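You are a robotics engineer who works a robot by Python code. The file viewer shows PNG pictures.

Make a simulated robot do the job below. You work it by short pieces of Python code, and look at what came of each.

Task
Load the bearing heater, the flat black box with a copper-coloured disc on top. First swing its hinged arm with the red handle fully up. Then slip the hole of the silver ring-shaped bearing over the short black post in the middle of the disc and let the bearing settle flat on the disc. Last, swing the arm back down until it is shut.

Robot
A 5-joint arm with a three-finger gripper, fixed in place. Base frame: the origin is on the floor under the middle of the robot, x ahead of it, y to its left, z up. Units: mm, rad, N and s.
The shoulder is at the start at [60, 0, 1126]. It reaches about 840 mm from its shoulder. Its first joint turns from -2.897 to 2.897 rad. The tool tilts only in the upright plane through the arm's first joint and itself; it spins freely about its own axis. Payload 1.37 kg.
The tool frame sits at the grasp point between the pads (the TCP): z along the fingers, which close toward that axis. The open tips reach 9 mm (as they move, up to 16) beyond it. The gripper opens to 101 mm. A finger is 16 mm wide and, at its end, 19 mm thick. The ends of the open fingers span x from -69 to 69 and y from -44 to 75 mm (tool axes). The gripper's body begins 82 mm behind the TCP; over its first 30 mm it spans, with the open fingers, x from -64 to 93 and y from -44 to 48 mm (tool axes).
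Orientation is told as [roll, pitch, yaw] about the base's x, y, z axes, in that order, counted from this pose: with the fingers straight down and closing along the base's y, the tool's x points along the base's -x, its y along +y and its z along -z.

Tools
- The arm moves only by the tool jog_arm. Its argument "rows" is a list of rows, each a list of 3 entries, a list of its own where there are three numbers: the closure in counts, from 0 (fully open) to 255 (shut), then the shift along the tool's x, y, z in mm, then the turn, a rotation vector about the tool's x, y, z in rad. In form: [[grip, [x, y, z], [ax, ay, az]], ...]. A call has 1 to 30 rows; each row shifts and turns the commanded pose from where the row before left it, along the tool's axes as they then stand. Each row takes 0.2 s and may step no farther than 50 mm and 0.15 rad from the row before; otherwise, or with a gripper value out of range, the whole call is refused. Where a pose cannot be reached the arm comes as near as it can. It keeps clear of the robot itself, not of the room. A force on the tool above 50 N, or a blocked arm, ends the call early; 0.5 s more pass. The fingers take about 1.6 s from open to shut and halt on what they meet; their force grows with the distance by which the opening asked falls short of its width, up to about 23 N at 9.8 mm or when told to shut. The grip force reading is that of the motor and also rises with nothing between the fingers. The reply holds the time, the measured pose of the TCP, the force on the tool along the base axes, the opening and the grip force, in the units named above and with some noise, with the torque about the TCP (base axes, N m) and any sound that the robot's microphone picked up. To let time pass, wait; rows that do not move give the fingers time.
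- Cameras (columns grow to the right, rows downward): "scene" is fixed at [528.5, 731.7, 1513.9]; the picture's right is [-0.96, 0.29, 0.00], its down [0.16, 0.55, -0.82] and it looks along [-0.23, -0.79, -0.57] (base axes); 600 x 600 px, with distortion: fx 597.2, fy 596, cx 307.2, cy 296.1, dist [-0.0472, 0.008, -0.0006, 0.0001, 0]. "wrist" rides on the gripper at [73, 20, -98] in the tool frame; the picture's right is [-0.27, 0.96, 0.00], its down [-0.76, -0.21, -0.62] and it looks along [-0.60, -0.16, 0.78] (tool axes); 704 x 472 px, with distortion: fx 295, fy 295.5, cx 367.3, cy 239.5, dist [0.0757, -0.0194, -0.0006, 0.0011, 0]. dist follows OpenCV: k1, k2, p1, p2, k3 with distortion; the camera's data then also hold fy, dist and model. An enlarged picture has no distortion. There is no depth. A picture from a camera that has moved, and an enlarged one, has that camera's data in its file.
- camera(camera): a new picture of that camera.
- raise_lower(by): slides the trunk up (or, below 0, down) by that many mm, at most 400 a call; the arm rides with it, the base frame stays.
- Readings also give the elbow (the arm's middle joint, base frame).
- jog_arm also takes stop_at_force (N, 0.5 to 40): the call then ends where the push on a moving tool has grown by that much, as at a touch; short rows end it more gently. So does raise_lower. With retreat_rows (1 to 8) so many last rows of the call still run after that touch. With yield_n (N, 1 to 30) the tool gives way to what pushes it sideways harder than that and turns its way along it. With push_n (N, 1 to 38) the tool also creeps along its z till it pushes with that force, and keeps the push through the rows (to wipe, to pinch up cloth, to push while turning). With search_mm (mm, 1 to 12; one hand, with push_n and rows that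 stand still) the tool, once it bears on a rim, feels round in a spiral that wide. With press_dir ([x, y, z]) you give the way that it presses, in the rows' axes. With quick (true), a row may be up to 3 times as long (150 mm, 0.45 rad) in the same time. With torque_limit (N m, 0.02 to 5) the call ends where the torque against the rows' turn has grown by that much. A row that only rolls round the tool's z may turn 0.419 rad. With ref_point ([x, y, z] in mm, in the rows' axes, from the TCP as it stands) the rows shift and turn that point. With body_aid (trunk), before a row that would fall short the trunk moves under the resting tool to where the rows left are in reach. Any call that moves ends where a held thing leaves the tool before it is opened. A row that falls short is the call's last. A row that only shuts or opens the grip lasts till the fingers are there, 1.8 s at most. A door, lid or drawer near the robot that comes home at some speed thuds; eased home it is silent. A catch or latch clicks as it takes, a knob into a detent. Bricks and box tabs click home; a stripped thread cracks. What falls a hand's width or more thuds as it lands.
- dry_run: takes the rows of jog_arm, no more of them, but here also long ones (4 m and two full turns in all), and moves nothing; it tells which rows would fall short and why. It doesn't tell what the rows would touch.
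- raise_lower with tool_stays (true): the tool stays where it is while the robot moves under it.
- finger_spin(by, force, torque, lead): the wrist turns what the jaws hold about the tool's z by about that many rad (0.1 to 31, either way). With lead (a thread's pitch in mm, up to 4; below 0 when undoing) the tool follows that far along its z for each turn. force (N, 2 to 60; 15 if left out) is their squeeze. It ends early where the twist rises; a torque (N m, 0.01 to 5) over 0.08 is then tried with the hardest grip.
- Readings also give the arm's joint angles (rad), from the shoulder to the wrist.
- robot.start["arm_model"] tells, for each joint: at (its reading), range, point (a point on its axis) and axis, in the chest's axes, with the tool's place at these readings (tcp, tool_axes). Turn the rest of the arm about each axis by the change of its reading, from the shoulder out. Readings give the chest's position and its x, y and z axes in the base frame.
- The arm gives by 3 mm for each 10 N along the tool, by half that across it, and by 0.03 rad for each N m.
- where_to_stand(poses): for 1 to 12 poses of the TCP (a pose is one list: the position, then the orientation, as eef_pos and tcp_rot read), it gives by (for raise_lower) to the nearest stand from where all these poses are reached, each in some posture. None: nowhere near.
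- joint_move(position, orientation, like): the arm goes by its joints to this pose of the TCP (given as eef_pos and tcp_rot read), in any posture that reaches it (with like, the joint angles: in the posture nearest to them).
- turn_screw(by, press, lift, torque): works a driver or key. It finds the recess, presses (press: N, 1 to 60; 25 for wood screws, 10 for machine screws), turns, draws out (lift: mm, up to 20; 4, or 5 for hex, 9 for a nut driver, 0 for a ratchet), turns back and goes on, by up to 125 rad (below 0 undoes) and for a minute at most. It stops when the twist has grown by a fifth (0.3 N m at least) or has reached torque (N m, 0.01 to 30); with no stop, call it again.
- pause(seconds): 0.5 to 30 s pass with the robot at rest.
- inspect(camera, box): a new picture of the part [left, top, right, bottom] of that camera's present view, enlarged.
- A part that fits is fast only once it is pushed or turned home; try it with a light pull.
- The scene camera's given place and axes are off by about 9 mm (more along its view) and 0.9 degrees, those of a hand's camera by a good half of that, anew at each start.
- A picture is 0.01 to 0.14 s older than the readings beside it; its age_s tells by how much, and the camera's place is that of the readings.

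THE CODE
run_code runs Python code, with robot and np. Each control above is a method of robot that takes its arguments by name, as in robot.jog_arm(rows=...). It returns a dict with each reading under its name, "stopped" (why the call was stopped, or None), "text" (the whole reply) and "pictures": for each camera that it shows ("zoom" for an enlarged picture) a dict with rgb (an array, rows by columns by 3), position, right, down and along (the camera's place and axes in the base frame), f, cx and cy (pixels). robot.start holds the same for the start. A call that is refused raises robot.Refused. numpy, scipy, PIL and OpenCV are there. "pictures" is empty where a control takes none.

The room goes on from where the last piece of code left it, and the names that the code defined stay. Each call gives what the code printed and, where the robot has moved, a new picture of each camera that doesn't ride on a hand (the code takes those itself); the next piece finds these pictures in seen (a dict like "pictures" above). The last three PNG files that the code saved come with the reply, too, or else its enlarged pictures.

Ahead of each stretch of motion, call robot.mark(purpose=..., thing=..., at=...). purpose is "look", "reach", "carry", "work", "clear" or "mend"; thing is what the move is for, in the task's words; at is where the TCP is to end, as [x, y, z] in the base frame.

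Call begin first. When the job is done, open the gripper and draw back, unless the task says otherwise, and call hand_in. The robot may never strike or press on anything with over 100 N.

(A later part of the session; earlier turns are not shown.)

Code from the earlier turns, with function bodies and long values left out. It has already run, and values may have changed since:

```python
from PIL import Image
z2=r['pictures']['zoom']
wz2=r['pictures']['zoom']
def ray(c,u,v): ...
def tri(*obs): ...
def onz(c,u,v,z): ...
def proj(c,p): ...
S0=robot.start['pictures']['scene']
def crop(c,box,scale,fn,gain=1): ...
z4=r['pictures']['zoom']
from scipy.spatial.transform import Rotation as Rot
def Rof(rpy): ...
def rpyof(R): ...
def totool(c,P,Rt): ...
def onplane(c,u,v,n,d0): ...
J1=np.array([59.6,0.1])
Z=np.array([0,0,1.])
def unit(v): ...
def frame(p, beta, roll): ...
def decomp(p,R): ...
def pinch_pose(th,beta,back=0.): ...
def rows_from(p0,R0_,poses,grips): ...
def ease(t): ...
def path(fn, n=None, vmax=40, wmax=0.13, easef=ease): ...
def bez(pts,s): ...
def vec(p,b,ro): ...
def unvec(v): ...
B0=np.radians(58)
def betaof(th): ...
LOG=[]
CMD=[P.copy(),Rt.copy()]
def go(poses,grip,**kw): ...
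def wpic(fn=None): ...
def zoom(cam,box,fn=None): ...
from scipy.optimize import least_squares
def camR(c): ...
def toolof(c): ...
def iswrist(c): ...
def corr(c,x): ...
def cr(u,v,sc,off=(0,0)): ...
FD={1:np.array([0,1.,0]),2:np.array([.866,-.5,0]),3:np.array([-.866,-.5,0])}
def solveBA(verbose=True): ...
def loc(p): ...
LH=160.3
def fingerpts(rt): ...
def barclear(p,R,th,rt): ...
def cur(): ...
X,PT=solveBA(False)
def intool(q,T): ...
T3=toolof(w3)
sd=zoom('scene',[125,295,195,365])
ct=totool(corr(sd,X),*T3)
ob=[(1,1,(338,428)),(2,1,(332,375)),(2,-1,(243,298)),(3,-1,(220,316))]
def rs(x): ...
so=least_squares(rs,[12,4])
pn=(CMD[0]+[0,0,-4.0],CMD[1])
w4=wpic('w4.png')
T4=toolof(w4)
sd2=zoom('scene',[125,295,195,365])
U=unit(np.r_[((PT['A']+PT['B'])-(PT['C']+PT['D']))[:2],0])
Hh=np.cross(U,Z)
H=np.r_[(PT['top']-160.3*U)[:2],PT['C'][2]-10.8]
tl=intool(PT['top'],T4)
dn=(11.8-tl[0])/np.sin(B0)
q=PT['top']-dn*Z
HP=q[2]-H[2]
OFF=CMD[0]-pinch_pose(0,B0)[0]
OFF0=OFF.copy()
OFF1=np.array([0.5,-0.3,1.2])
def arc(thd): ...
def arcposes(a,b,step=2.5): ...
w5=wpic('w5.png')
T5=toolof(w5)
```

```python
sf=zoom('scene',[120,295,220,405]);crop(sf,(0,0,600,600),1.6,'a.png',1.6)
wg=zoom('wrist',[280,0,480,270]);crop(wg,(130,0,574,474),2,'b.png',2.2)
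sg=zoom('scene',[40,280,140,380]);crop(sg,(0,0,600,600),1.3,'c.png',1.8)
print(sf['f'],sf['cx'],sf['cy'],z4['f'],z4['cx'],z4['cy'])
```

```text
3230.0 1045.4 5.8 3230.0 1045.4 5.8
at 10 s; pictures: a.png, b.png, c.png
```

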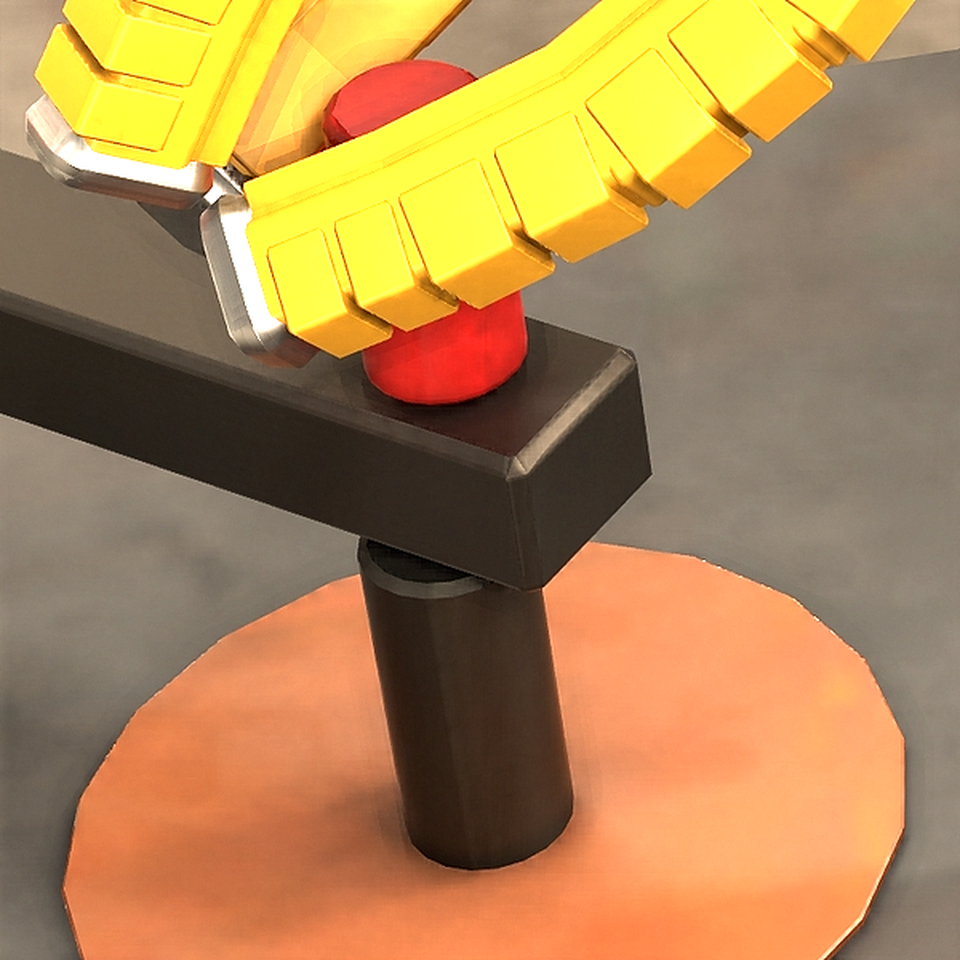

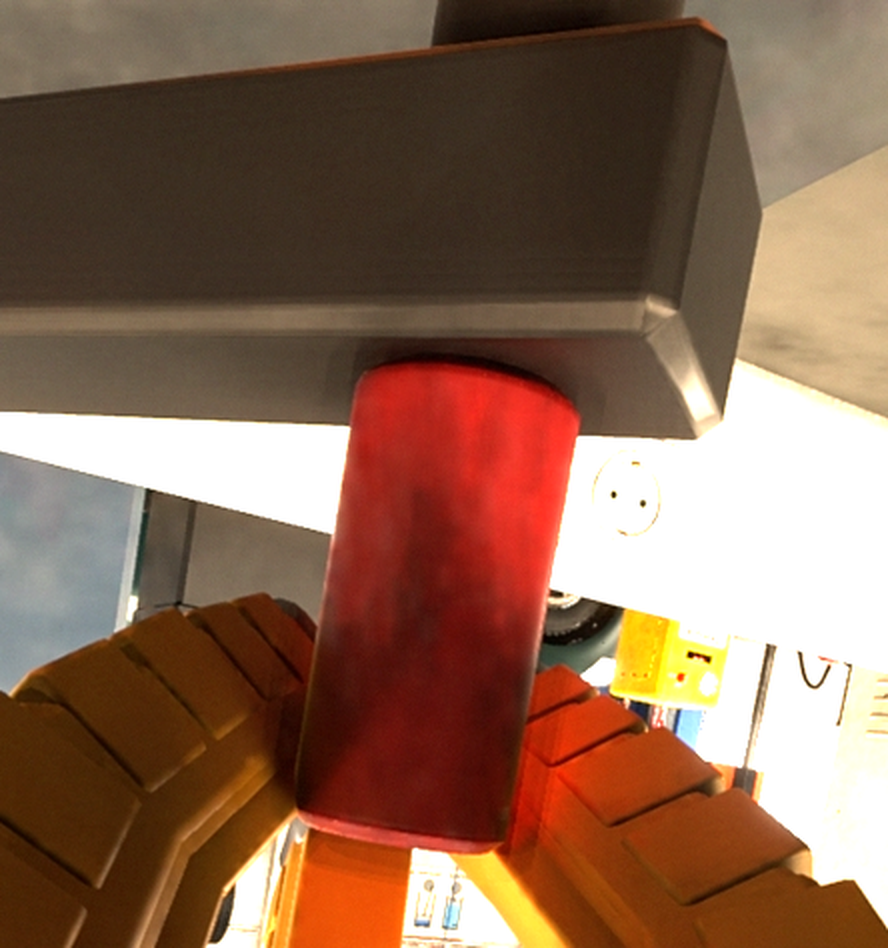

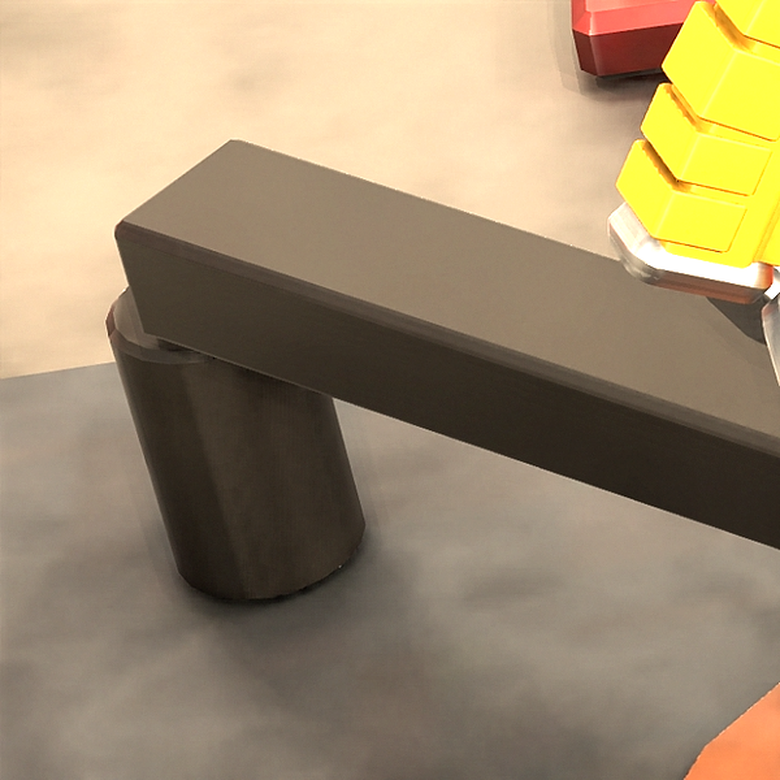

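```python
A1=tri((corr(sf,X),*cr(515,467,1.6)),(corr(wg,X),*cr(708,425,2,(130,0))))
B1_=tri((corr(sf,X),*cr(627,354,1.6)),(corr(wg,X),*cr(657,314,2,(130,0))))
for n,v in (('A',A1),('B',B1_)):
    d=v[0]-PT[n];print(n,v,'moved (u,h,z)',np.round([d@U,d@Hh,d[2]],1))
print('rear corners now',cr(116,226,1.3),cr(233,141,1.3))
wh=zoom('wrist',[50,0,250,135]);crop(wh,(0,0,704,474),1.4,'a.png',2.2)
print('D pred',proj(corr(wh,X),PT['D'])*1.4)
for c_,n in ((sd,'before squeeze'),(sd2,'after squeeze')): print(n,proj(corr(c_,X),PT['A'])*1.6)
```

```text
A (array([ 529.4,  187.7, 1071. ]), [0.6, 0.6]) moved (u,h,z) [-0.5 -7.3 -0. ]
B (array([ 512.3,  167.6, 1071. ]), [0.6, 0.6]) moved (u,h,z) [-2.  -7.6 -0. ]
rear corners now (89.11538461538461, 173.73076923076923) (179.1153846153846, 108.34615384615384)
D pred [190.89143813 443.82116714]
before squeeze [615.31177009 779.28474456]
after squeeze [615.31177009 779.28474456]
at 10 s; pictures: a.png
```

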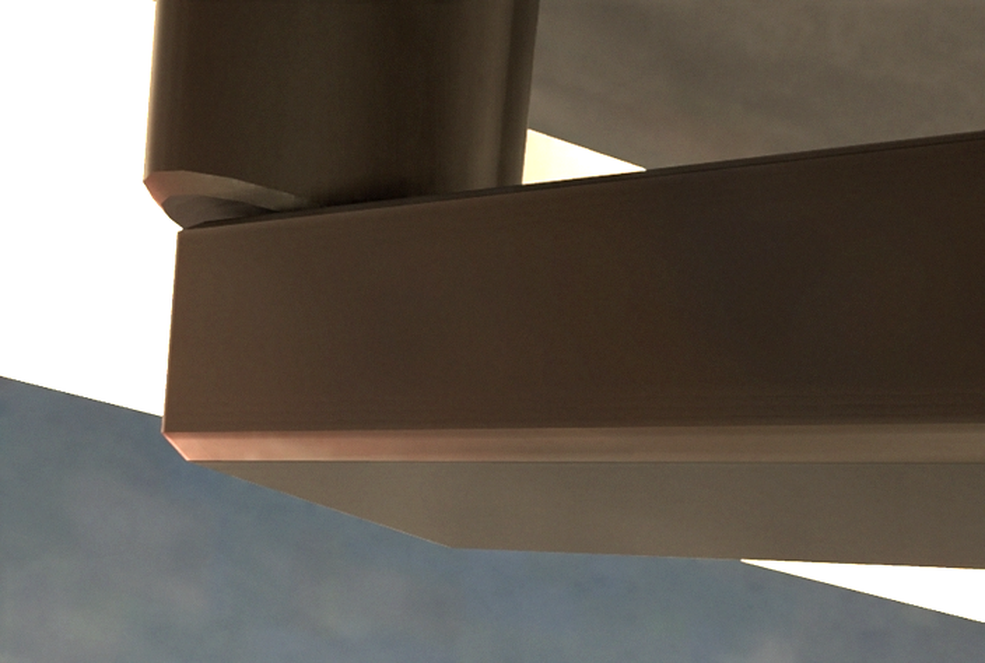

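```python
AZ0=np.arctan2(U[1],U[0])
def Uof(ph): return np.array([np.cos(AZ0+ph),np.sin(AZ0+ph),0])
ZT=PT['top'][2];ZB=PT['C'][2]
def htop(ph): q=H+LH*Uof(ph);q[2]=ZT;return q
ph0=7.45/180.5
print('handle now',htop(ph0),intool(htop(ph0),T5))
print('handle check px',proj(corr(sf,X),htop(ph0))*1.6,proj(corr(wg,X),htop(ph0))*2-[260,0])
Sc=corr(S0,X)
print('press base',[onz(Sc,u,v,897) for u,v in[(114,283),(229,268),(215,208),(150,228)]])
o=onz(Sc,150,228,897)
for n,(u,v) in dict(knob=(135,128),gauge=(122,178)).items(): print(n,onplane(Sc,u,v,[0,1,0],o[1]))
print('handle path',[(d,htop(np.radians(d)).round()[:2]) for d in(45,90,100,120,150,180)])
def clear2(p,R,ph,rt):
    q=p+fingerpts(rt)@R.T
    u=Uof(ph);h=np.cross(u,Z);l=q-H
    d=np.abs(np.c_[l@u-91,l@h,l[:,2]])-[91,14.5,11]
    db=(np.linalg.norm(np.maximum(d,0),axis=1)+np.minimum(d.max(1),0)).min()
    l=q-htop(ph);d=np.c_[np.linalg.norm(l[:,:2],axis=1)-11.2,np.abs(l[:,2]+22)-22]
    dh=(np.linalg.norm(np.maximum(d,0),axis=1)+np.minimum(d.max(1),0)).min()
    return round(db,1),round(dh,1)
CMD[0],CMD[1]=T5[0].copy(),T5[1].copy()
bA,rA=decomp(*CMD);ht=htop(ph0);l0=CMD[1].T@(ht-CMD[0]);l1=np.array([0,0,-19.]);RG=np.radians(45)
def regrip(s):
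    b=bA*(1-s);ro=rA+(RG-rA)*s**1.5;l=l0+(l1-l0)*s+np.array([0,0,22])*4*s*(1-s)*0.8;p=ht.copy()
    for i in range(6): p=ht-frame(p,b,ro)@l
    return p,b,ro
rg=path(regrip);print(len(rg))
for p,R in rg: print(p.round(1),clear2(p,R,ph0,26))
print(robot.dry_run(rows=rows_from(*CMD,rg,[125]*len(rg)))['text'])
```

```text
handle now [ 535.49624202  165.29368    1115.59511731] [ 12.8   1.3 -18. ]
handle check px [408.04456385 103.90625402] [413.22322352 827.79589954]
press base [array([ 617.1, -243.5,  897. ]), array([ 401.2, -240.4,  897. ]), array([ 388.5, -501.5,  897. ]), array([ 538.2, -442.7,  897. ])]
knob [ 537.8 -442.7 1118.1]
gauge [ 578.  -442.7 1017.6]
handle path [(45, array([498.,  55.])), (90, array([550., -56.])), (100, array([573., -73.])), (120, array([624., -94.])), (150, array([707., -90.])), (180, array([777., -46.]))]
20
[ 556.5  170.2 1116.9] (np.float64(9.3), np.float64(7.9))
[ 555.3  169.8 1116.9] (np.float64(9.3), np.float64(7.8))
[ 553.6  169.1 1117.1] (np.float64(9.3), np.float64(7.8))
[ 551.4  168.2 1117.4] (np.float64(9.3), np.float64(7.9))
[ 549.2  167.2 1117.7] (np.float64(9.3), np.float64(7.2))
[ 547.1  166.2 1118.1] (np.float64(10.5), np.float64(6.1))
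[ 545.2  165.2 1118.4] (np.float64(12.8), np.float64(4.6))
[ 543.6  164.4 1118.4] (np.float64(15.0), np.float64(3.4))
[ 542.4  163.8 1118.1] (np.float64(16.7), np.float64(3.0))
[ 541.5  163.4 1117.4] (np.float64(18.0), np.float64(3.4))
[ 540.8  163.3 1116.1] (np.float64(18.7), np.float64(4.3))
[ 540.2  163.4 1114.3] (np.float64(18.8), np.float64(5.5))
[ 539.6  163.6 1111.9] (np.float64(18.3), np.float64(6.9))
[ 539.   164.  1109.2] (np.float64(17.3), np.float64(8.2))
[ 538.3  164.3 1106.3] (np.float64(16.0), np.float64(9.4))
[ 537.6  164.7 1103.4] (np.float64(14.5), np.float64(10.8))
[ 536.8  164.9 1100.7] (np.float64(13.0), np.float64(12.1))
[ 536.1  165.1 1098.5] (np.float64(11.4), np.float64(13.2))
[ 535.7  165.3 1097.1] (np.float64(9.6), np.float64(14.0))
[ 535.5  165.3 1096.6] (np.float64(9.0), np.float64(14.2))
every row is in reach
at 10 s; pictures: scene
```

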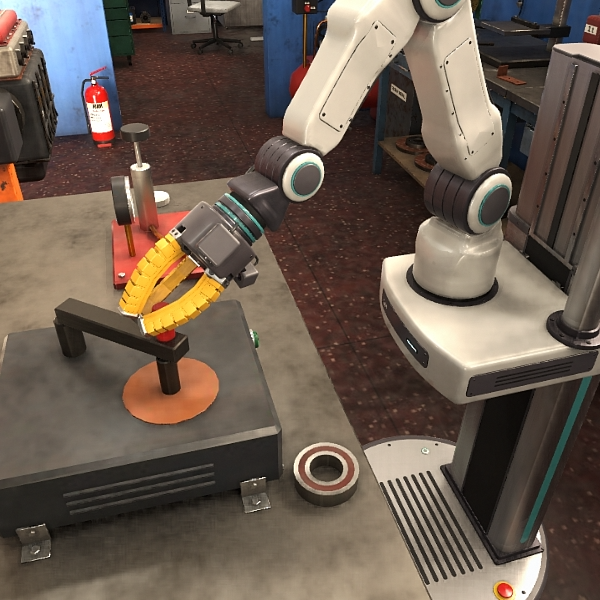

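```python
robot.mark(purpose='mend',thing='red handle of the hinged arm (grip anew from above)',at=[float(x) for x in rg[-1][0].round()])
r6=go([tuple(CMD)]+rg,110)
w6=wpic('w6.png');T6=toolof(w6);print(T6[0].round(1),rpyof(T6[1]).round(3))
wi=zoom('wrist',[270,110,470,330]);crop(wi,(0,0,704,474),1.5,'a.png',1.8)
print('pred',proj(corr(wi,X),ht)*1.5)
sh=zoom('scene',[110,265,220,375],'b.png');print('pred',proj(corr(sh,X),ht))
```

```text
time_s: 15.4
eef_pos: [532.3, 165.4, 1093.1]
tcp_rot: [-0.005, 0.003, -0.45]
ft_force: [-0.9, -0.4, 0.0]
wrist_torque: [0.01, 0.01, 0.04]
gripper_width: 55.8
gripper_force: 2.4
joint angles: [-0.335, 0.679, 0.0, 1.168, 0.0, 1.302, 0.785]
elbow: [284.4, 80.5, 1366.5]
joints allow a turn about the tool's z of: [2.094, -3.665]
trunk travel left (down, up): [-525.0, 65.0]
chest position: [0.4, 1.8, 1125.3]
chest axes: [[1.0, 0.0, -0.0002], [0.0, 1.0, -0.0011], [0.0002, 0.0011, 1.0]]
cmd [ 535.5  165.3 1096.6] [ 0.     0.    -0.451]
[ 533.3  164.9 1095.3] [-0.006  0.002 -0.448]
pred [506.44313006 511.74282005]
pred [282.08967267 228.60957652]
at 15 s; pictures: scene, w6.png, a.png, b.png
```

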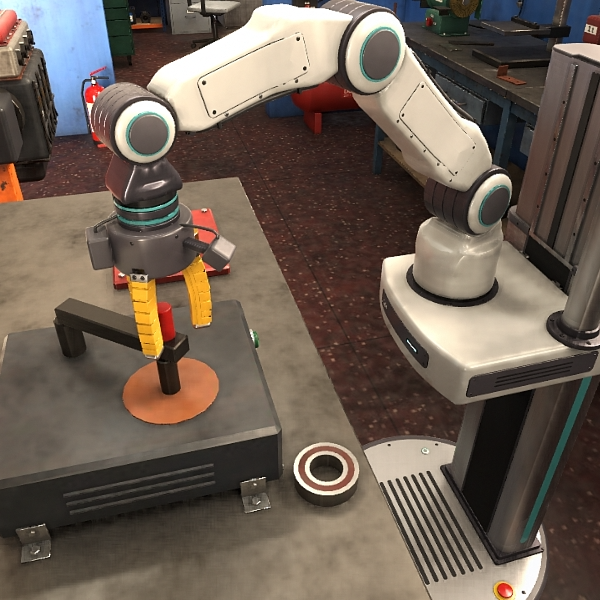

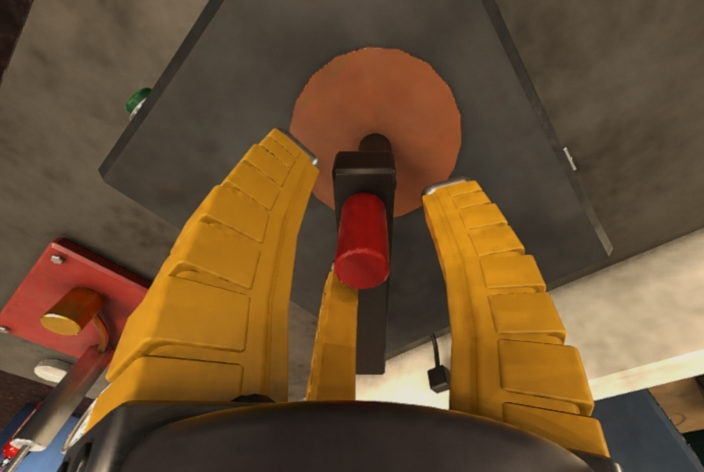

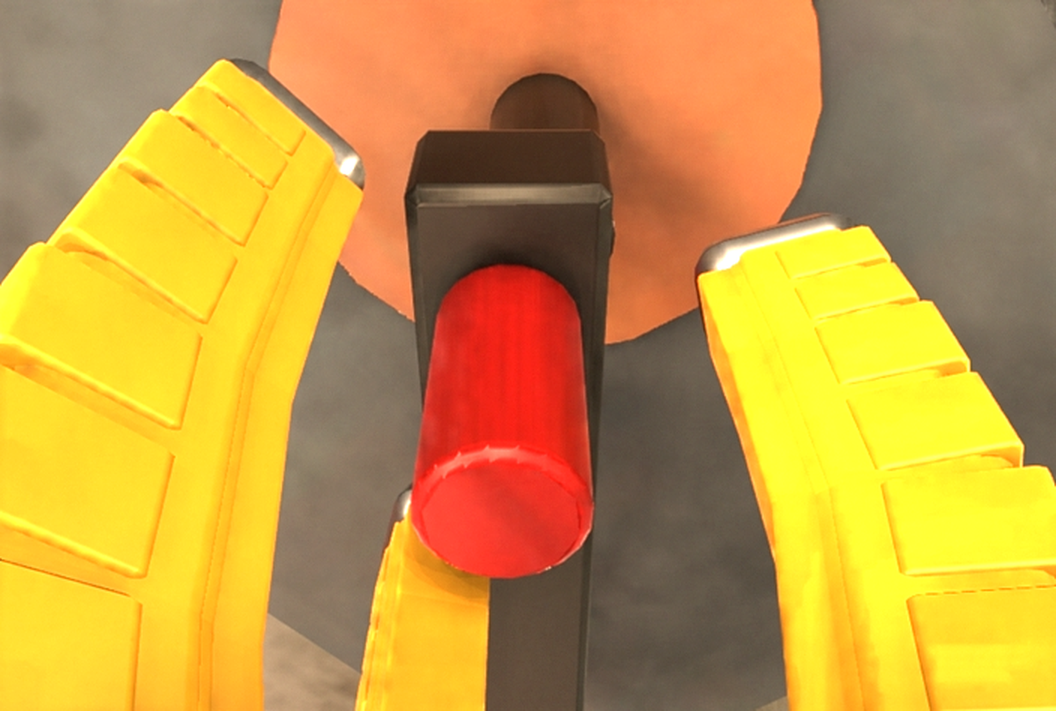

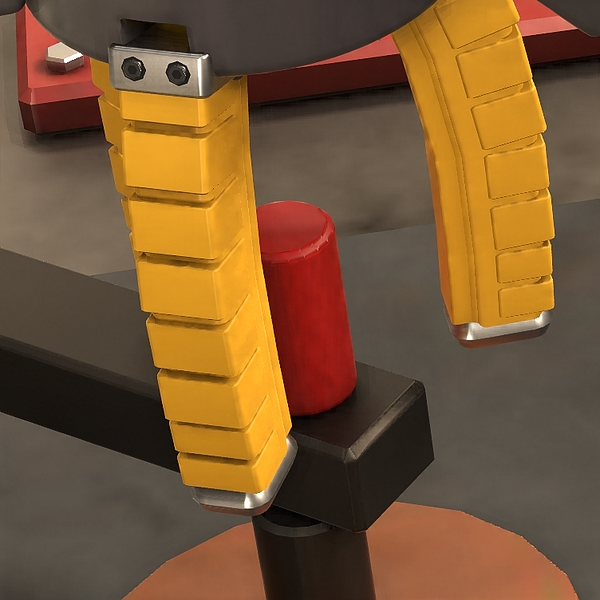

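```python
OFFV=CMD[0]-T6[0];print(OFFV)
YAW0=rpyof(CMD[1])[2]-ph0
ZG=1096.0
def swing(phd,yaw0=None,off=None):
    ph=np.radians(phd);p=htop(ph);p[2]=ZG
    return p+(OFFV if off is None else off),Rof([0,0,(YAW0 if yaw0 is None else yaw0)+ph])
def swingposes(a,b,step=4,**k):
    n=int(np.ceil(abs(b-a)/step));return [swing(t,**k) for t in np.linspace(a,b,n+1)[1:]]
pd0=np.degrees(ph0)
print(robot.dry_run(rows=rows_from(*CMD,swingposes(pd0,140,5),[110]*40))['text'])
s0=swing(pd0)
r7=go([s0,s0],[130,240])
if r7['gripper_force']>12 and r7['gripper_width']>14:
    robot.mark(purpose='work',thing='hinged arm with the red handle (swing fully open)',at=[float(x) for x in swing(90)[0].round()])
    r8=go(swingposes(pd0,50),240,stop_at_force=10)
w8=wpic('w8.png');T8=toolof(w8);print(T8[0].round(1),rpyof(T8[1]).round(3))
```

```text
[2.19066971 0.36963849 1.3249728 ]
would fall short: row 24, 25, 26, 27, 28 (row 24: the arm is stretched; short by 6.0 mm and 0.035 rad; no clear posture reaches the last pose from here; with body_aid the robot looks for a place from which the rows are in reach)
time_s: 16.9
eef_pos: [534.6, 164.9, 1095.3]
tcp_rot: [-0.004, 0.003, -0.45]
ft_force: [2.0, -2.3, 3.4]
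wrist_torque: [0.01, -0.04, -0.03]
gripper_width: 14.7
gripper_force: 24.8
joint angles: [-0.333, 0.682, 0.0, 1.154, 0.0, 1.311, 0.784]
elbow: [285.1, 77.6, 1367.0]
joints allow a turn about the tool's z of: [2.094, -3.665]
trunk travel left (down, up): [-525.0, 65.0]
chest position: [0.6, 1.4, 1125.3]
chest axes: [[1.0, -0.0002, -0.0004], [0.0002, 1.0, -0.0009], [0.0004, 0.0009, 1.0]]
cmd [ 537.7  165.7 1097.3] [ 0.     0.    -0.451]
time_s: 22.8
eef_pos: [496.8, 41.9, 1094.8]
tcp_rot: [0.003, 0.016, 0.383]
ft_force: [-4.4, 0.3, -1.8]
wrist_torque: [-0.03, 0.05, 0.0]
gripper_width: 13.7
gripper_force: 24.1
joint angles: [-0.093, 0.49, 0.0, 1.508, 0.0, 1.159, -0.288]
elbow: [250.4, 14.9, 1410.7]
joints allow a turn about the tool's z of: [3.142, -2.618]
trunk travel left (down, up): [-525.0, 65.0]
chest position: [0.1, 0.9, 1125.5]
chest axes: [[1.0, 0.0, 0.0004], [0.0, 1.0, -0.0008], [-0.0004, 0.0008, 1.0]]
cmd [ 501.7   41.3 1097.3] [0.   0.   0.38]
[ 498.9   42.2 1094.8] [0.003 0.012 0.383]
at 23 s; pictures: scene, w8.png
```

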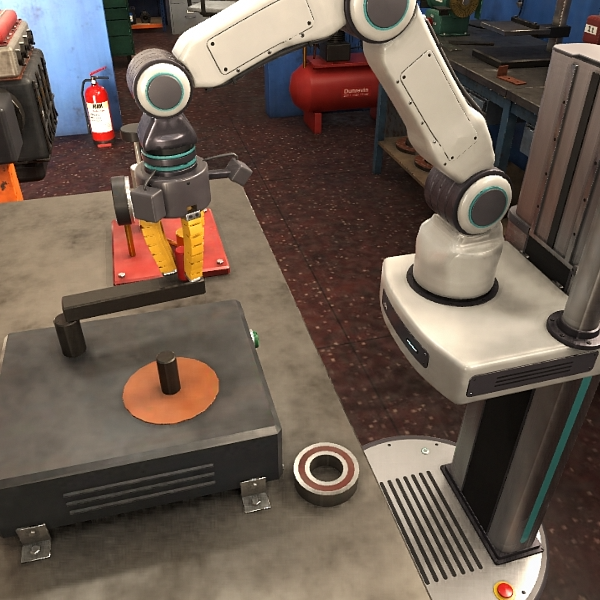

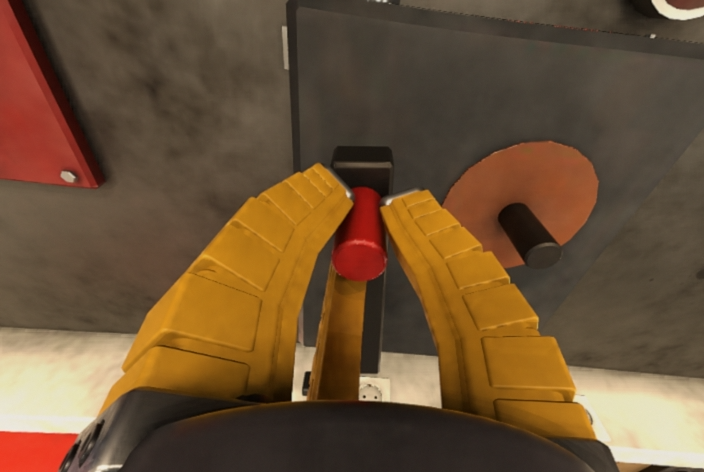

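```python
si=zoom('scene',[120,330,220,430])  # post, for later
wj=zoom('wrist',[440,130,620,290])
OFFV=np.array([0.8,0.2,1.0])
r9=go(swingposes(50,116,3),240,stop_at_force=9)
w9=wpic('w9.png');T9=toolof(w9);print(T9[0].round(1),rpyof(T9[1]).round(3))
d=T9[0]-H;print('angle',np.degrees((np.arctan2(d[1],d[0])-AZ0)%(2*np.pi)),'radius',np.linalg.norm(d[:2]))
```

```text
time_s: 27.3
eef_pos: [530.4, -40.7, 1095.3]
tcp_rot: [0.015, 0.01, 0.953]
ft_force: [-5.5, 1.3, 0.3]
wrist_torque: [0.03, 0.04, -0.1]
gripper_width: 13.1
gripper_force: 24.0
joint angles: [0.086, 0.593, 0.0, 1.325, 0.0, 1.241, -1.037]
elbow: [279.0, -21.1, 1387.2]
joints allow a turn about the tool's z of: [4.014, -1.92]
trunk travel left (down, up): [-525.0, 65.0]
chest position: [0.1, 0.8, 1125.5]
chest axes: [[1.0, -0.0001, 0.0004], [0.0001, 1.0, -0.0007], [-0.0004, 0.0007, 1.0]]
stopped in row 12: the force on the tool changed by as much as was asked; the commanded pose now lies on the row's line, as far along as the tool got
STOPPED stopped in row 12: the force on the tool changed by as much as was asked; the commanded pose now lies on the row's line, as far along as the tool got
cmd [ 530.4  -40.7 1095.3] [0.015 0.01  0.953]
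[ 531.8  -39.2 1095.5] [0.014 0.008 0.952]
angle 81.05099759168534 radius 162.2596138554638
at 27 s; pictures: scene, w9.png
```

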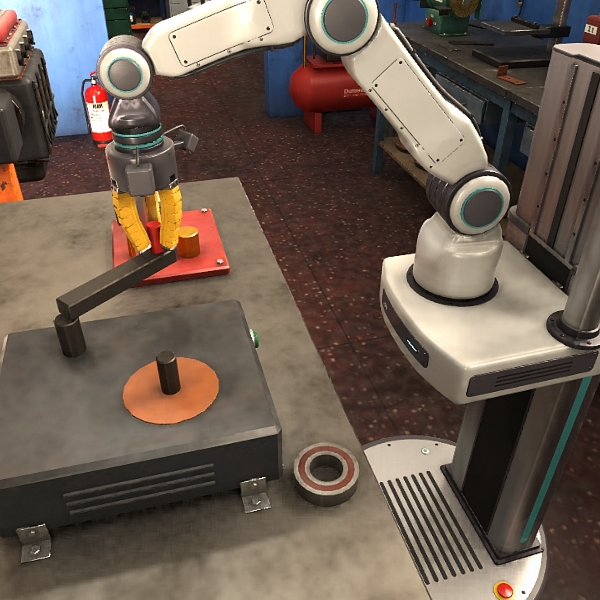

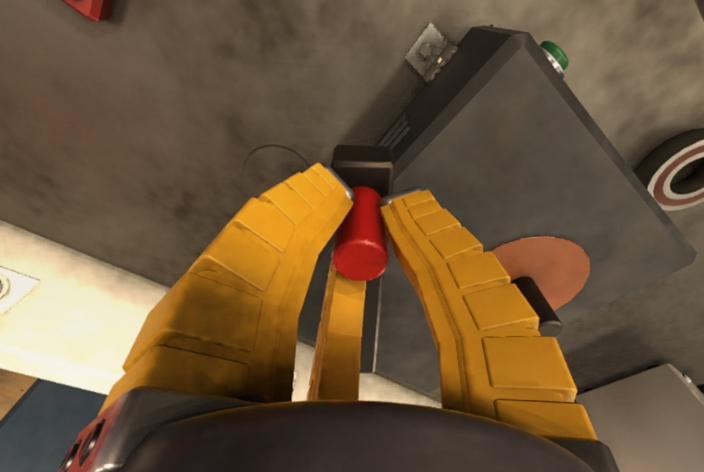

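```python
def redcent(c):
    im=c['rgb'].astype(float);m=(im[...,0]>2.2*im[...,1])&(im[...,0]>60);return m
sj=zoom('scene',[115,215,195,295]);crop(sj,(0,0,600,600),1.3,'a.png',1.5)
for d in (80,81,82):
    u=Uof(np.radians(d));h=np.cross(u,Z);q=H+180.5*u+13*h;q[2]=ZB;print(d,proj(corr(sj,X),q)*1.3)
CMD[0],CMD[1]=T9[0].copy(),T9[1].copy()
a0=81.0
def rel(dphi):
    Rz=Rot.from_euler('z',np.radians(dphi)).as_matrix();p=H+Rz@(T9[0]-H)
    return p,Rz@T9[1]
r10=go([rel(k) for k in(0.5,1,1.5,2,2.5,3)],240,stop_at_force=7)
w10=wpic();T10=toolof(w10);d=T10[0]-H;print(T10[0],'angle',np.degrees((np.arctan2(d[1],d[0])-AZ0)%(2*np.pi)))
sk=zoom('scene',[115,215,195,295]);crop(sk,(0,0,600,600),1.3,'b.png',1.5)
```

```text
80 [569.19645612 335.47355735]
81 [555.66501871 328.43145775]
82 [541.90032102 321.55583419]
time_s: 28.7
eef_pos: [530.5, -40.5, 1095.3]
tcp_rot: [0.014, 0.009, 0.979]
ft_force: [-4.9, 2.4, 1.0]
wrist_torque: [0.01, 0.11, 0.04]
gripper_width: 13.1
gripper_force: 23.4
joint angles: [0.086, 0.593, 0.0, 1.323, 0.0, 1.243, -1.065]
elbow: [276.2, -20.5, 1385.3]
joints allow a turn about the tool's z of: [4.014, -1.92]
trunk travel left (down, up): [-525.0, 65.0]
chest position: [-0.1, 0.9, 1125.5]
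chest axes: [[1.0, -0.0002, 0.0005], [0.0002, 1.0, -0.0008], [-0.0005, 0.0008, 1.0]]
stopped in row 4: the force on the tool changed by as much as was asked; the commanded pose now lies on the row's line, as far along as the tool got
STOPPED stopped in row 4: the force on the tool changed by as much as was asked; the commanded pose now lies on the row's line, as far along as the tool got
cmd [ 530.5  -40.5 1095.3] [0.014 0.009 0.979]
[ 530.67425054  -38.80154655 1096.89926214] angle 80.70772198534117
at 29 s; pictures: scene, a.png, b.png
```

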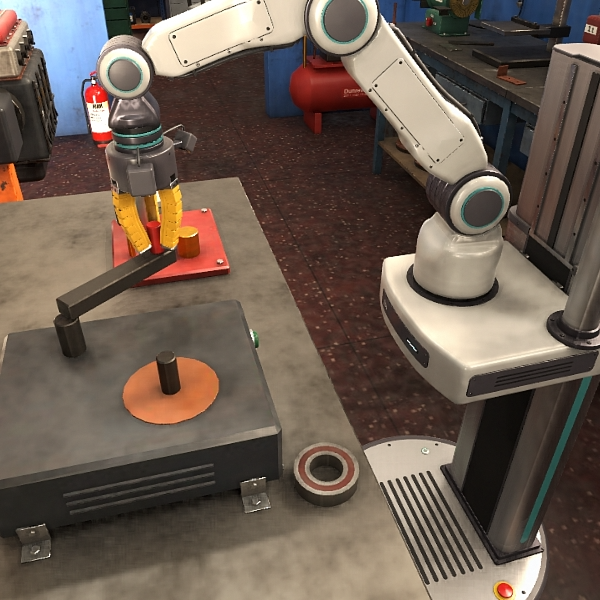

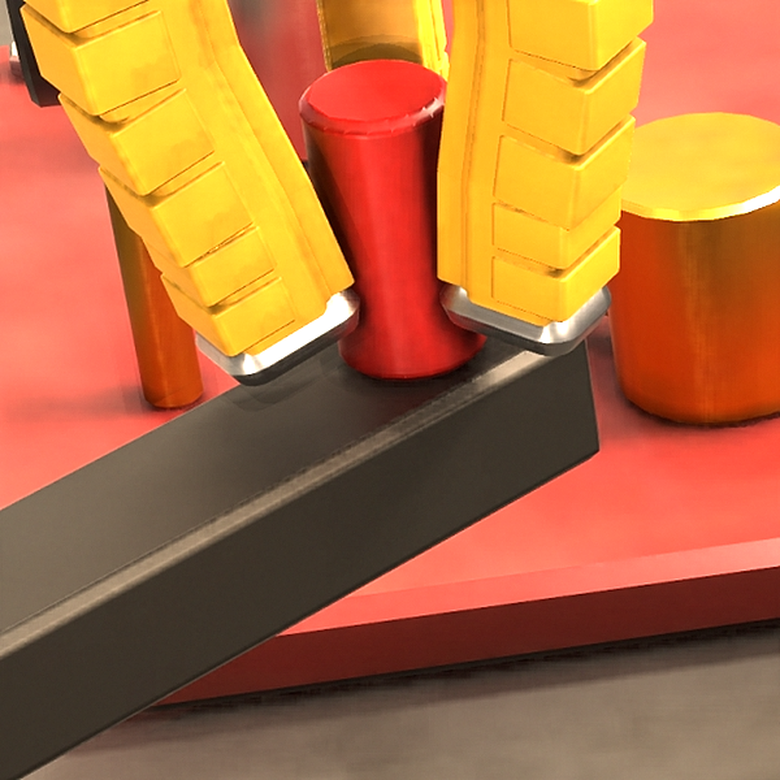

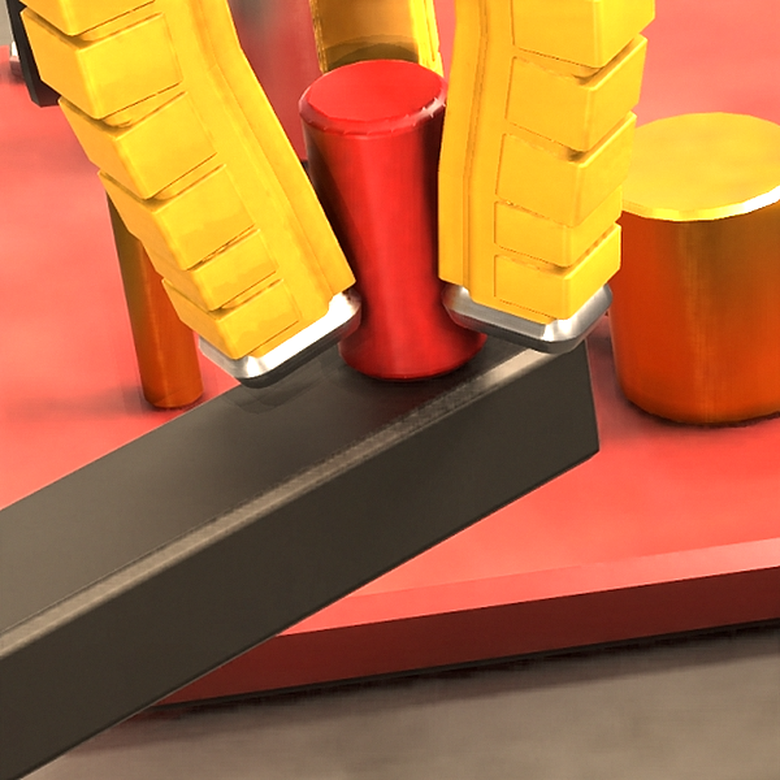

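```python
c9=corr(w9,X);c8=corr(w8,X)
print('corner',tri((c9,692,254),(corr(z2,X),55,35)), onz(c9,696,255,987),onz(c9,688,265,987),onz(c9,530,35,987))
print('z2 corner',[onz(corr(z2,X),u,v,z) for u,v,z in[(67,45,986),(45,73,986),(30,35,992)]])
Image.fromarray(si['rgb']).save('a.png');crop(wj,(0,0,704,474),1.3,'b.png',1.8)
wk=zoom('wrist',[620,115,704,225]);crop(wk,(0,0,704,474),1.3,'c.png',1.3)
```

```text
corner (array([423.3, 260.8, 986.1]), [1.1, 1.1]) [422.9 263.  987. ] [431.8 271.5 987. ] [422.   -1.8 987. ]
z2 corner [array([420.3, 264. , 986. ]), array([426.9, 270.5, 986. ]), array([428.6, 264.4, 992. ])]
at 29 s; pictures: a.png, b.png, c.png
```

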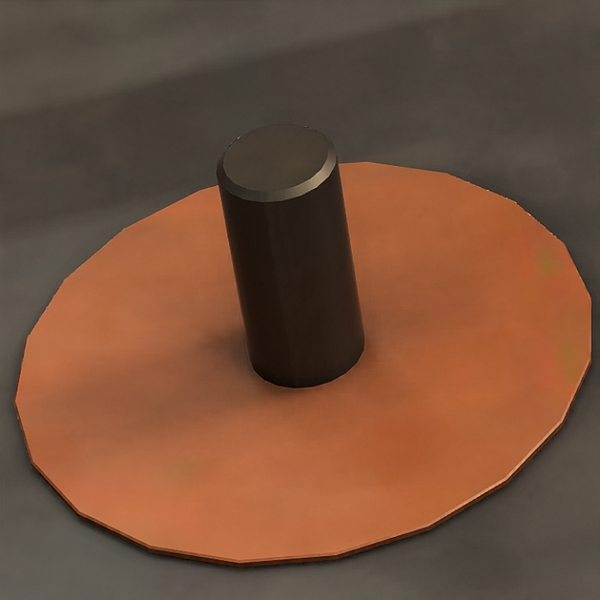

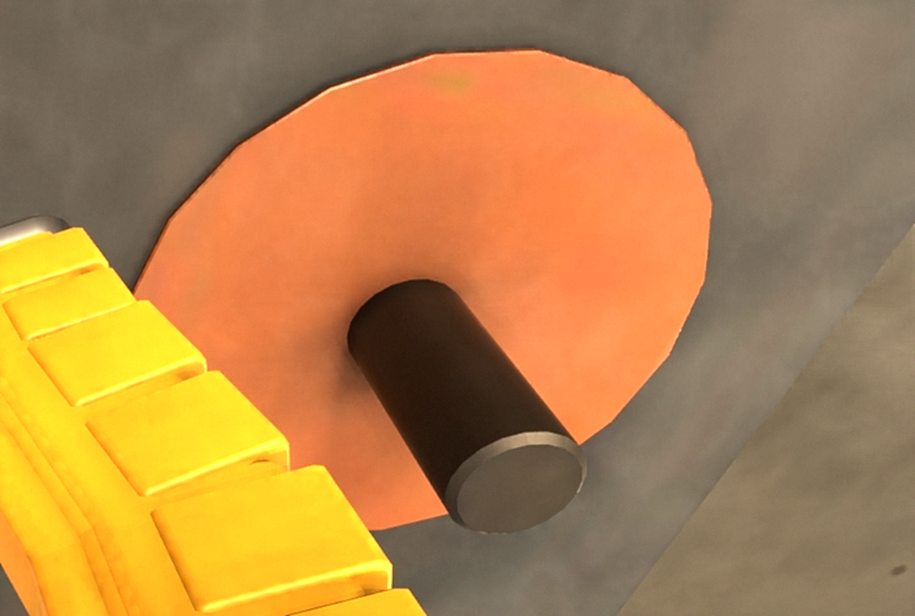

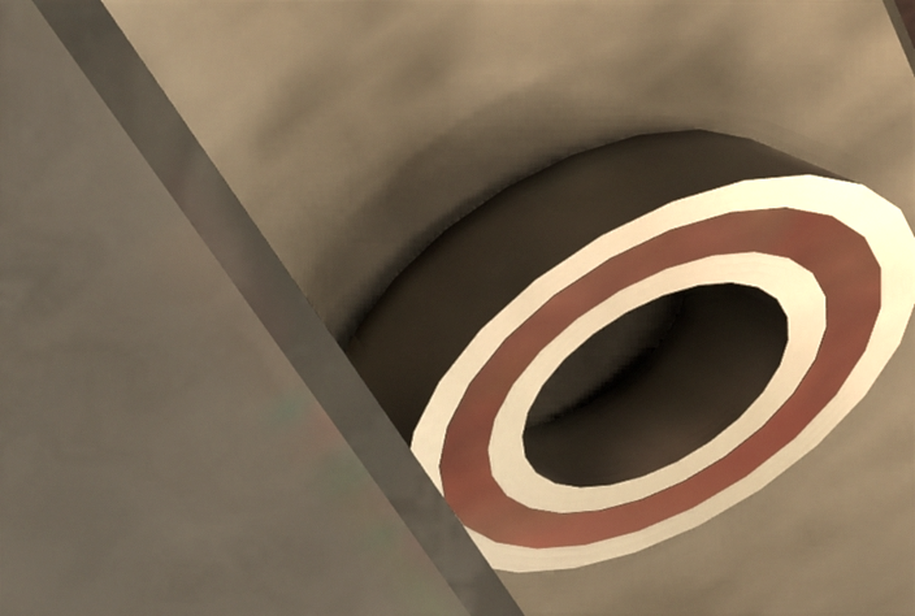

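```python
print('post top',tri((corr(si,X),277,158),(corr(wj,X),*cr(518,486,1.3))))
print('post base',tri((corr(si,X),307,344),(corr(wj,X),*cr(407,327,1.3))))
print('brg',tri((corr(z2,X),307,257),(corr(wz2,X),385,218),(corr(wk,X),*cr(658,382,1.3))))
def fitcirc(P2):
    P2=np.array(P2)[:,:2];A=np.c_[2*P2,np.ones(len(P2))];s_=np.linalg.lstsq(A,(P2**2).sum(1),rcond=None)[0]
    return s_[:2].round(1),round(float(np.sqrt(s_[2]+s_[:2]@s_[:2])),1)
for z in (904,907,910):
    print(z,fitcirc([onz(corr(z2,X),u,v,z) for u,v in [(130,262),(484,262),(305,122),(300,409),(175,360),(440,355),(170,170),(440,168)]]),
      fitcirc([onz(corr(wk,X),*cr(u,v,1.3),z) for u,v in [(412,440),(485,325),(660,210),(808,175),(895,205),(870,380),(700,520),(520,572)]]))
print('disc',fitcirc([onz(corr(si,X),u,v,992.2) for u,v in[(15,402),(33,462),(150,550),(243,562),(430,527),(560,425),(592,302),(565,243),(445,172),(95,257)]]),
  fitcirc([onz(corr(wj,X),*cr(u,v,1.3),992.2) for u,v in[(170,218),(238,147),(330,88),(433,55),(540,50),(627,77),(687,132),(711,205),(670,352),(607,425)]]))
BR=np.array([364.5,272.5,906.6]);YB=np.radians(75)
CMD[0],CMD[1]=T10[0].copy(),Rof([0,0,0.979])
def vpath(fn,**k):
    def f(s):
        v=fn(s);psi=np.arctan2(v[1]-J1[1],v[0]-J1[0]);return v[:3],0.,psi-v[3]
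    return path(f,**k)
a=np.r_[CMD[0],0.979]
pts=[a,a+[0,0,110,0],a+[0,0,110,0],np.r_[430,120,1150,1.15],np.r_[BR[0]-4,BR[1],1120,YB],np.r_[BR[0]-2,BR[1],1000,YB]]
tb=vpath(lambda s:bez(pts,s),vmax=38)
print(len(tb))
for p,R in tb: print(p.round(),clear2(p,R,np.radians(80.3),30),clear2(p,R,np.radians(80.3),45))
print(robot.dry_run(rows=rows_from(*CMD,tb+[(BR-[0,0,8],Rof([0,0,YB]))],[0]*40))['text'])
```

```text
post top (array([ 539.6,  169.3, 1045.5]), [0.1, 0.1])
post base (array([539.6, 169.7, 994.3]), [0.1, 0.1])
brg (array([364.3, 272.7, 906.8]), [0.8, 0.4, 1.0])
904 (array([364.6, 270.6]), 41.9) (array([363.7, 276.4]), 42.1)
907 (array([365.4, 272.9]), 41.7) (array([364.9, 272.7]), 41.6)
910 (array([366.2, 275.2]), 41.5) (array([365.9, 269. ]), 41.2)
disc (array([539.2, 169.5]), 59.7) (array([541.2, 170.3]), 60.0)
26
[ 531.  -39. 1099.] (np.float64(12.4), np.float64(16.4)) (np.float64(11.2), np.float64(25.7))
[ 531.  -39. 1106.] (np.float64(19.0), np.float64(16.4)) (np.float64(17.8), np.float64(27.0))
[ 531.  -39. 1116.] (np.float64(28.9), np.float64(16.4)) (np.float64(27.6), np.float64(29.0))
[ 530.  -38. 1128.] (np.float64(40.8), np.float64(16.3)) (np.float64(39.6), np.float64(31.3))
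[ 530.  -38. 1140.] (np.float64(53.5), np.float64(19.0)) (np.float64(52.2), np.float64(33.8))
[ 529.  -35. 1153.] (np.float64(65.7), np.float64(27.3)) (np.float64(64.4), np.float64(38.5))
[ 526.  -31. 1163.] (np.float64(76.3), np.float64(35.7)) (np.float64(75.1), np.float64(43.7))
[ 522.  -25. 1171.] (np.float64(84.5), np.float64(41.7)) (np.float64(83.3), np.float64(46.1))
[ 516.  -14. 1177.] (np.float64(89.8), np.float64(46.3)) (np.float64(88.6), np.float64(47.2))
[ 507.    0. 1179.] (np.float64(91.8), np.float64(48.5)) (np.float64(90.5), np.float64(47.5))
[ 496.   19. 1177.] (np.float64(90.7), np.float64(49.7)) (np.float64(89.8), np.float64(48.9))
[ 483.   42. 1173.] (np.float64(92.0), np.float64(56.7)) (np.float64(91.1), np.float64(54.5))
[ 467.   69. 1166.] (np.float64(100.4), np.float64(74.7)) (np.float64(95.4), np.float64(66.7))
[ 451.   98. 1156.] (np.float64(117.2), np.float64(100.7)) (np.float64(108.6), np.float64(89.7))
[ 434.  129. 1144.] (np.float64(140.5), np.float64(130.4)) (np.float64(129.4), np.float64(118.9))
[ 418.  159. 1131.] (np.float64(166.4), np.float64(162.1)) (np.float64(154.4), np.float64(149.4))
[ 404.  187. 1116.] (np.float64(192.4), np.float64(192.8)) (np.float64(180.4), np.float64(179.7))
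[ 391.  212. 1101.] (np.float64(216.8), np.float64(219.9)) (np.float64(204.3), np.float64(206.9))
[ 381.  232. 1084.] (np.float64(238.1), np.float64(242.3)) (np.float64(225.1), np.float64(229.4))
[ 373.  248. 1067.] (np.float64(254.8), np.float64(259.5)) (np.float64(241.9), np.float64(247.0))
[ 368.  260. 1051.] (np.float64(266.5), np.float64(271.6)) (np.float64(253.8), np.float64(260.3))
[ 365.  267. 1035.] (np.float64(273.7), np.float64(279.3)) (np.float64(262.0), np.float64(269.9))
[ 363.  271. 1021.] (np.float64(277.3), np.float64(283.4)) (np.float64(267.2), np.float64(276.4))
[ 363.  272. 1010.] (np.float64(278.7), np.float64(285.0)) (np.float64(270.4), np.float64(280.1))
[ 362.  272. 1003.] (np.float64(279.1), np.float64(285.5)) (np.float64(272.0), np.float64(281.9))
[ 362.  272. 1000.] (np.float64(279.1), np.float64(285.5)) (np.float64(272.5), np.float64(282.4))
every row is in reach
at 29 s; pictures: scene
```

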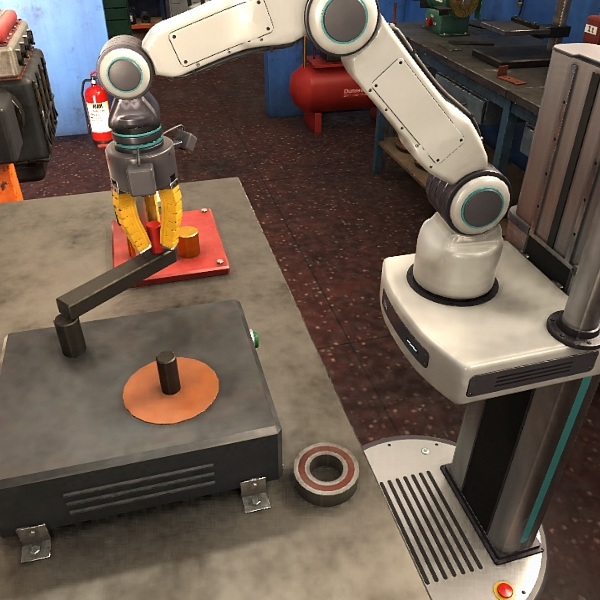

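```python
robot.mark(purpose='clear',thing='red handle of the hinged arm',at=[float(x) for x in CMD[0].round()])
r11=go([tuple(CMD)],165)
w11=wpic();T11=toolof(w11);print(T11[0].round(1),rpyof(T11[1]).round(3))
CMD[0]=T11[0].copy()
BR=np.array([365.0,272.7,906.8])
a=np.r_[CMD[0],0.979]
pts=[a,a+[0,0,75,0],a+[0,0,85,0],np.r_[430,120,1130,1.15],np.r_[BR[0]-4,BR[1],1100,YB],np.r_[BR[0]-1,BR[1],985,YB]]
tb=vpath(lambda s:bez(pts,s),vmax=40)
print(len(tb),min(clear2(p,R,np.radians(80.3),25)[1] for p,R in tb),[p.round() for p,R in tb[::3]])
robot.mark(purpose='reach',thing='silver ring-shaped bearing',at=[365.,273.,899.])
r12=go(tb,[max(0,150-15*i) for i in range(len(tb))])
w12=wpic('w12.png');T12=toolof(w12);print(T12[0].round(1),rpyof(T12[1]).round(3))
```

```text
time_s: 31.0
eef_pos: [531.0, -38.3, 1095.4]
tcp_rot: [0.007, 0.005, 0.98]
ft_force: [-0.7, -0.1, 0.2]
mean force: [-0.5, 0.49, 0.03]
wrist_torque: [-0.01, -0.01, -0.03]
gripper_width: 35.2
gripper_force: 3.7
joint angles: [0.084, 0.585, 0.0, 1.339, 0.0, 1.227, -1.063]
elbow: [274.9, -19.8, 1387.1]
joints allow a turn about the tool's z of: [4.014, -1.92]
trunk travel left (down, up): [-525.0, 65.0]
chest position: [0.6, 0.7, 1125.5]
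chest axes: [[1.0, 0.0, -0.0001], [0.0, 1.0, -0.0006], [0.0001, 0.0006, 1.0]]
cmd [ 530.7  -38.8 1096.9] [0.    0.    0.979]
[ 531.8  -38.2 1095.9] [0.007 0.003 0.979]
24 11.9 [array([ 532.,  -38., 1098.]), array([ 531.,  -38., 1120.]), array([ 525.,  -27., 1146.]), array([ 499.,   16., 1153.]), array([ 450.,  101., 1132.]), array([ 400.,  196., 1091.]), array([ 371.,  256., 1040.]), array([364., 272., 996.])]
time_s: 36.4
eef_pos: [361.8, 271.9, 984.6]
tcp_rot: [0.007, 0.013, 1.309]
ft_force: [-0.1, -0.3, -0.2]
wrist_torque: [0.02, -0.02, -0.03]
gripper_width: 98.7
gripper_force: 0.1
joint angles: [-0.73, 0.559, 0.0, 1.862, 0.0, 0.737, -0.579]
elbow: [216.0, 138.7, 1396.8]
joints allow a turn about the tool's z of: [3.491, -2.269]
trunk travel left (down, up): [-525.0, 65.0]
chest position: [-0.6, 1.4, 1126.1]
chest axes: [[1.0, 0.0, 0.0002], [0.0, 1.0, -0.0014], [-0.0002, 0.0014, 1.0]]
cmd [364.  272.7 985. ] [0.    0.    1.309]
[363.3 272.  984.7] [0.007 0.013 1.308]
at 36 s; pictures: scene, w12.png
```

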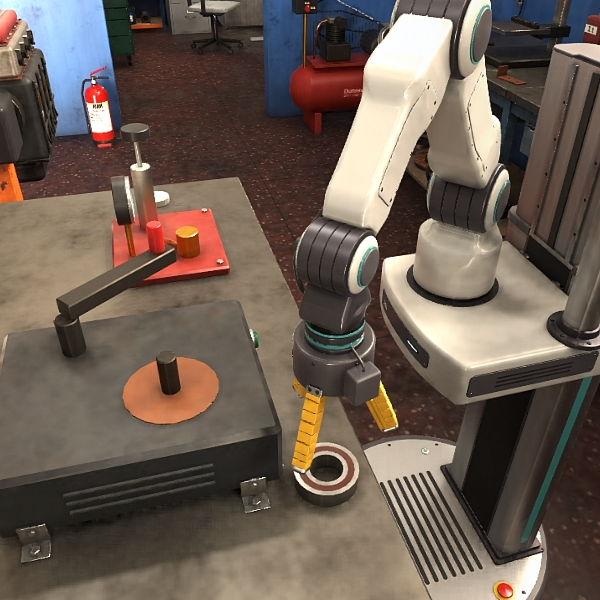

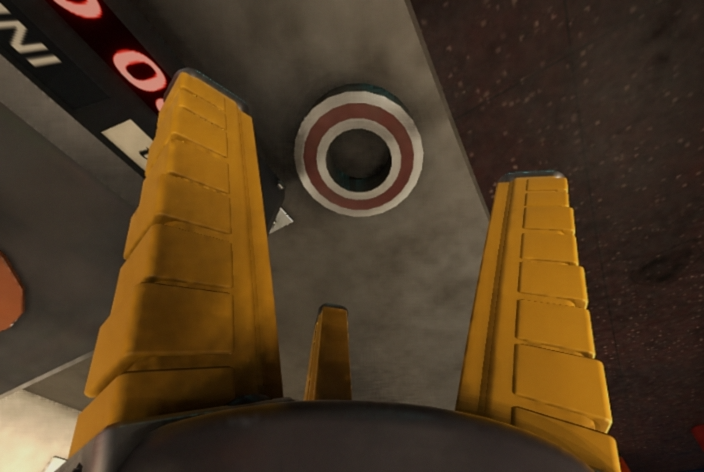

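```python
wl=zoom('wrist',[270,70,450,230]);crop(wl,(0,0,704,474),1.4,'a.png',1.8)
def redring(c,z,guess,rr=(26.5,34.5)):
    # radial edge search for the red ring's inner and outer borders, on plane z
    im=c['rgb'].astype(float);red=(im[...,0]-im[...,1])/(im.sum(2)+10)
    from scipy.ndimage import map_coordinates,gaussian_filter1d
    out=[[],[]]
    for an in np.linspace(0,2*np.pi,72,endpoint=False):
        rs_=np.arange(21,41,.1);pp=np.c_[guess[0]+rs_*np.cos(an),guess[1]+rs_*np.sin(an),np.full(len(rs_),z)]
        uv=np.array([proj(c,p) for p in pp])
        if uv.min()<0 or uv[:,0].max()>im.shape[1]-1 or uv[:,1].max()>im.shape[0]-1: continue
        v=gaussian_filter1d(map_coordinates(im[...,1],[uv[:,1],uv[:,0]],order=1),3,order=1)
        i=np.argmin(v[20:95])+20;j=np.argmax(v[100:175])+100
        out[0].append(pp[i]);out[1].append(pp[j])
    res=[]
    for o in out:
        o=np.array(o)
        for it in range(3):
            c_,r_=fitcirc(o);e=np.abs(np.linalg.norm(o[:,:2]-c_,axis=1)-r_);o=o[e<max(0.6,np.percentile(e,70))]
        res.append((c_,r_))
    return res
for z in(904,907,910): print(z,redring(corr(wl,X),z,BR),redring(corr(z2,X),z,BR))
cz=corr(z2,X)
for z in (878,881,884): print('bottom',z,[round(float(np.linalg.norm((onz(cz,u,v,z)-BR)[:2])),1) for u,v in [(305,471),(200,440),(420,438)]], round(float(np.linalg.norm((onz(cz,305,248,z)-BR)[:2])),1))
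print('inner top',np.linalg.norm((onz(cz,305,186,907)-BR)[:2]),'outer top',np.linalg.norm((onz(cz,300,409,907)-BR)[:2]))
```

```text
904 [(array([365.9, 272.7]), 27.4), (array([366. , 272.8]), 35.7)] [(array([364.7, 270.8]), 27.5), (array([364.7, 270.8]), 35.9)]
907 [(array([365.2, 271.7]), 27.0), (array([365.3, 271.7]), 35.1)] [(array([365.5, 273. ]), 27.4), (array([365.5, 273. ]), 35.8)]
910 [(array([364.5, 270.6]), 26.5), (array([364.6, 270.7]), 34.6)] [(array([366.3, 275.3]), 27.2), (array([366.3, 275.3]), 35.6)]
bottom 878 [37.8, 38.8, 39.0] 26.0
bottom 881 [40.0, 40.5, 40.4] 23.5
bottom 884 [42.1, 42.2, 41.9] 21.1
inner top 20.98880654063016 outer top 42.29101559433163
at 36 s; pictures: a.png
```

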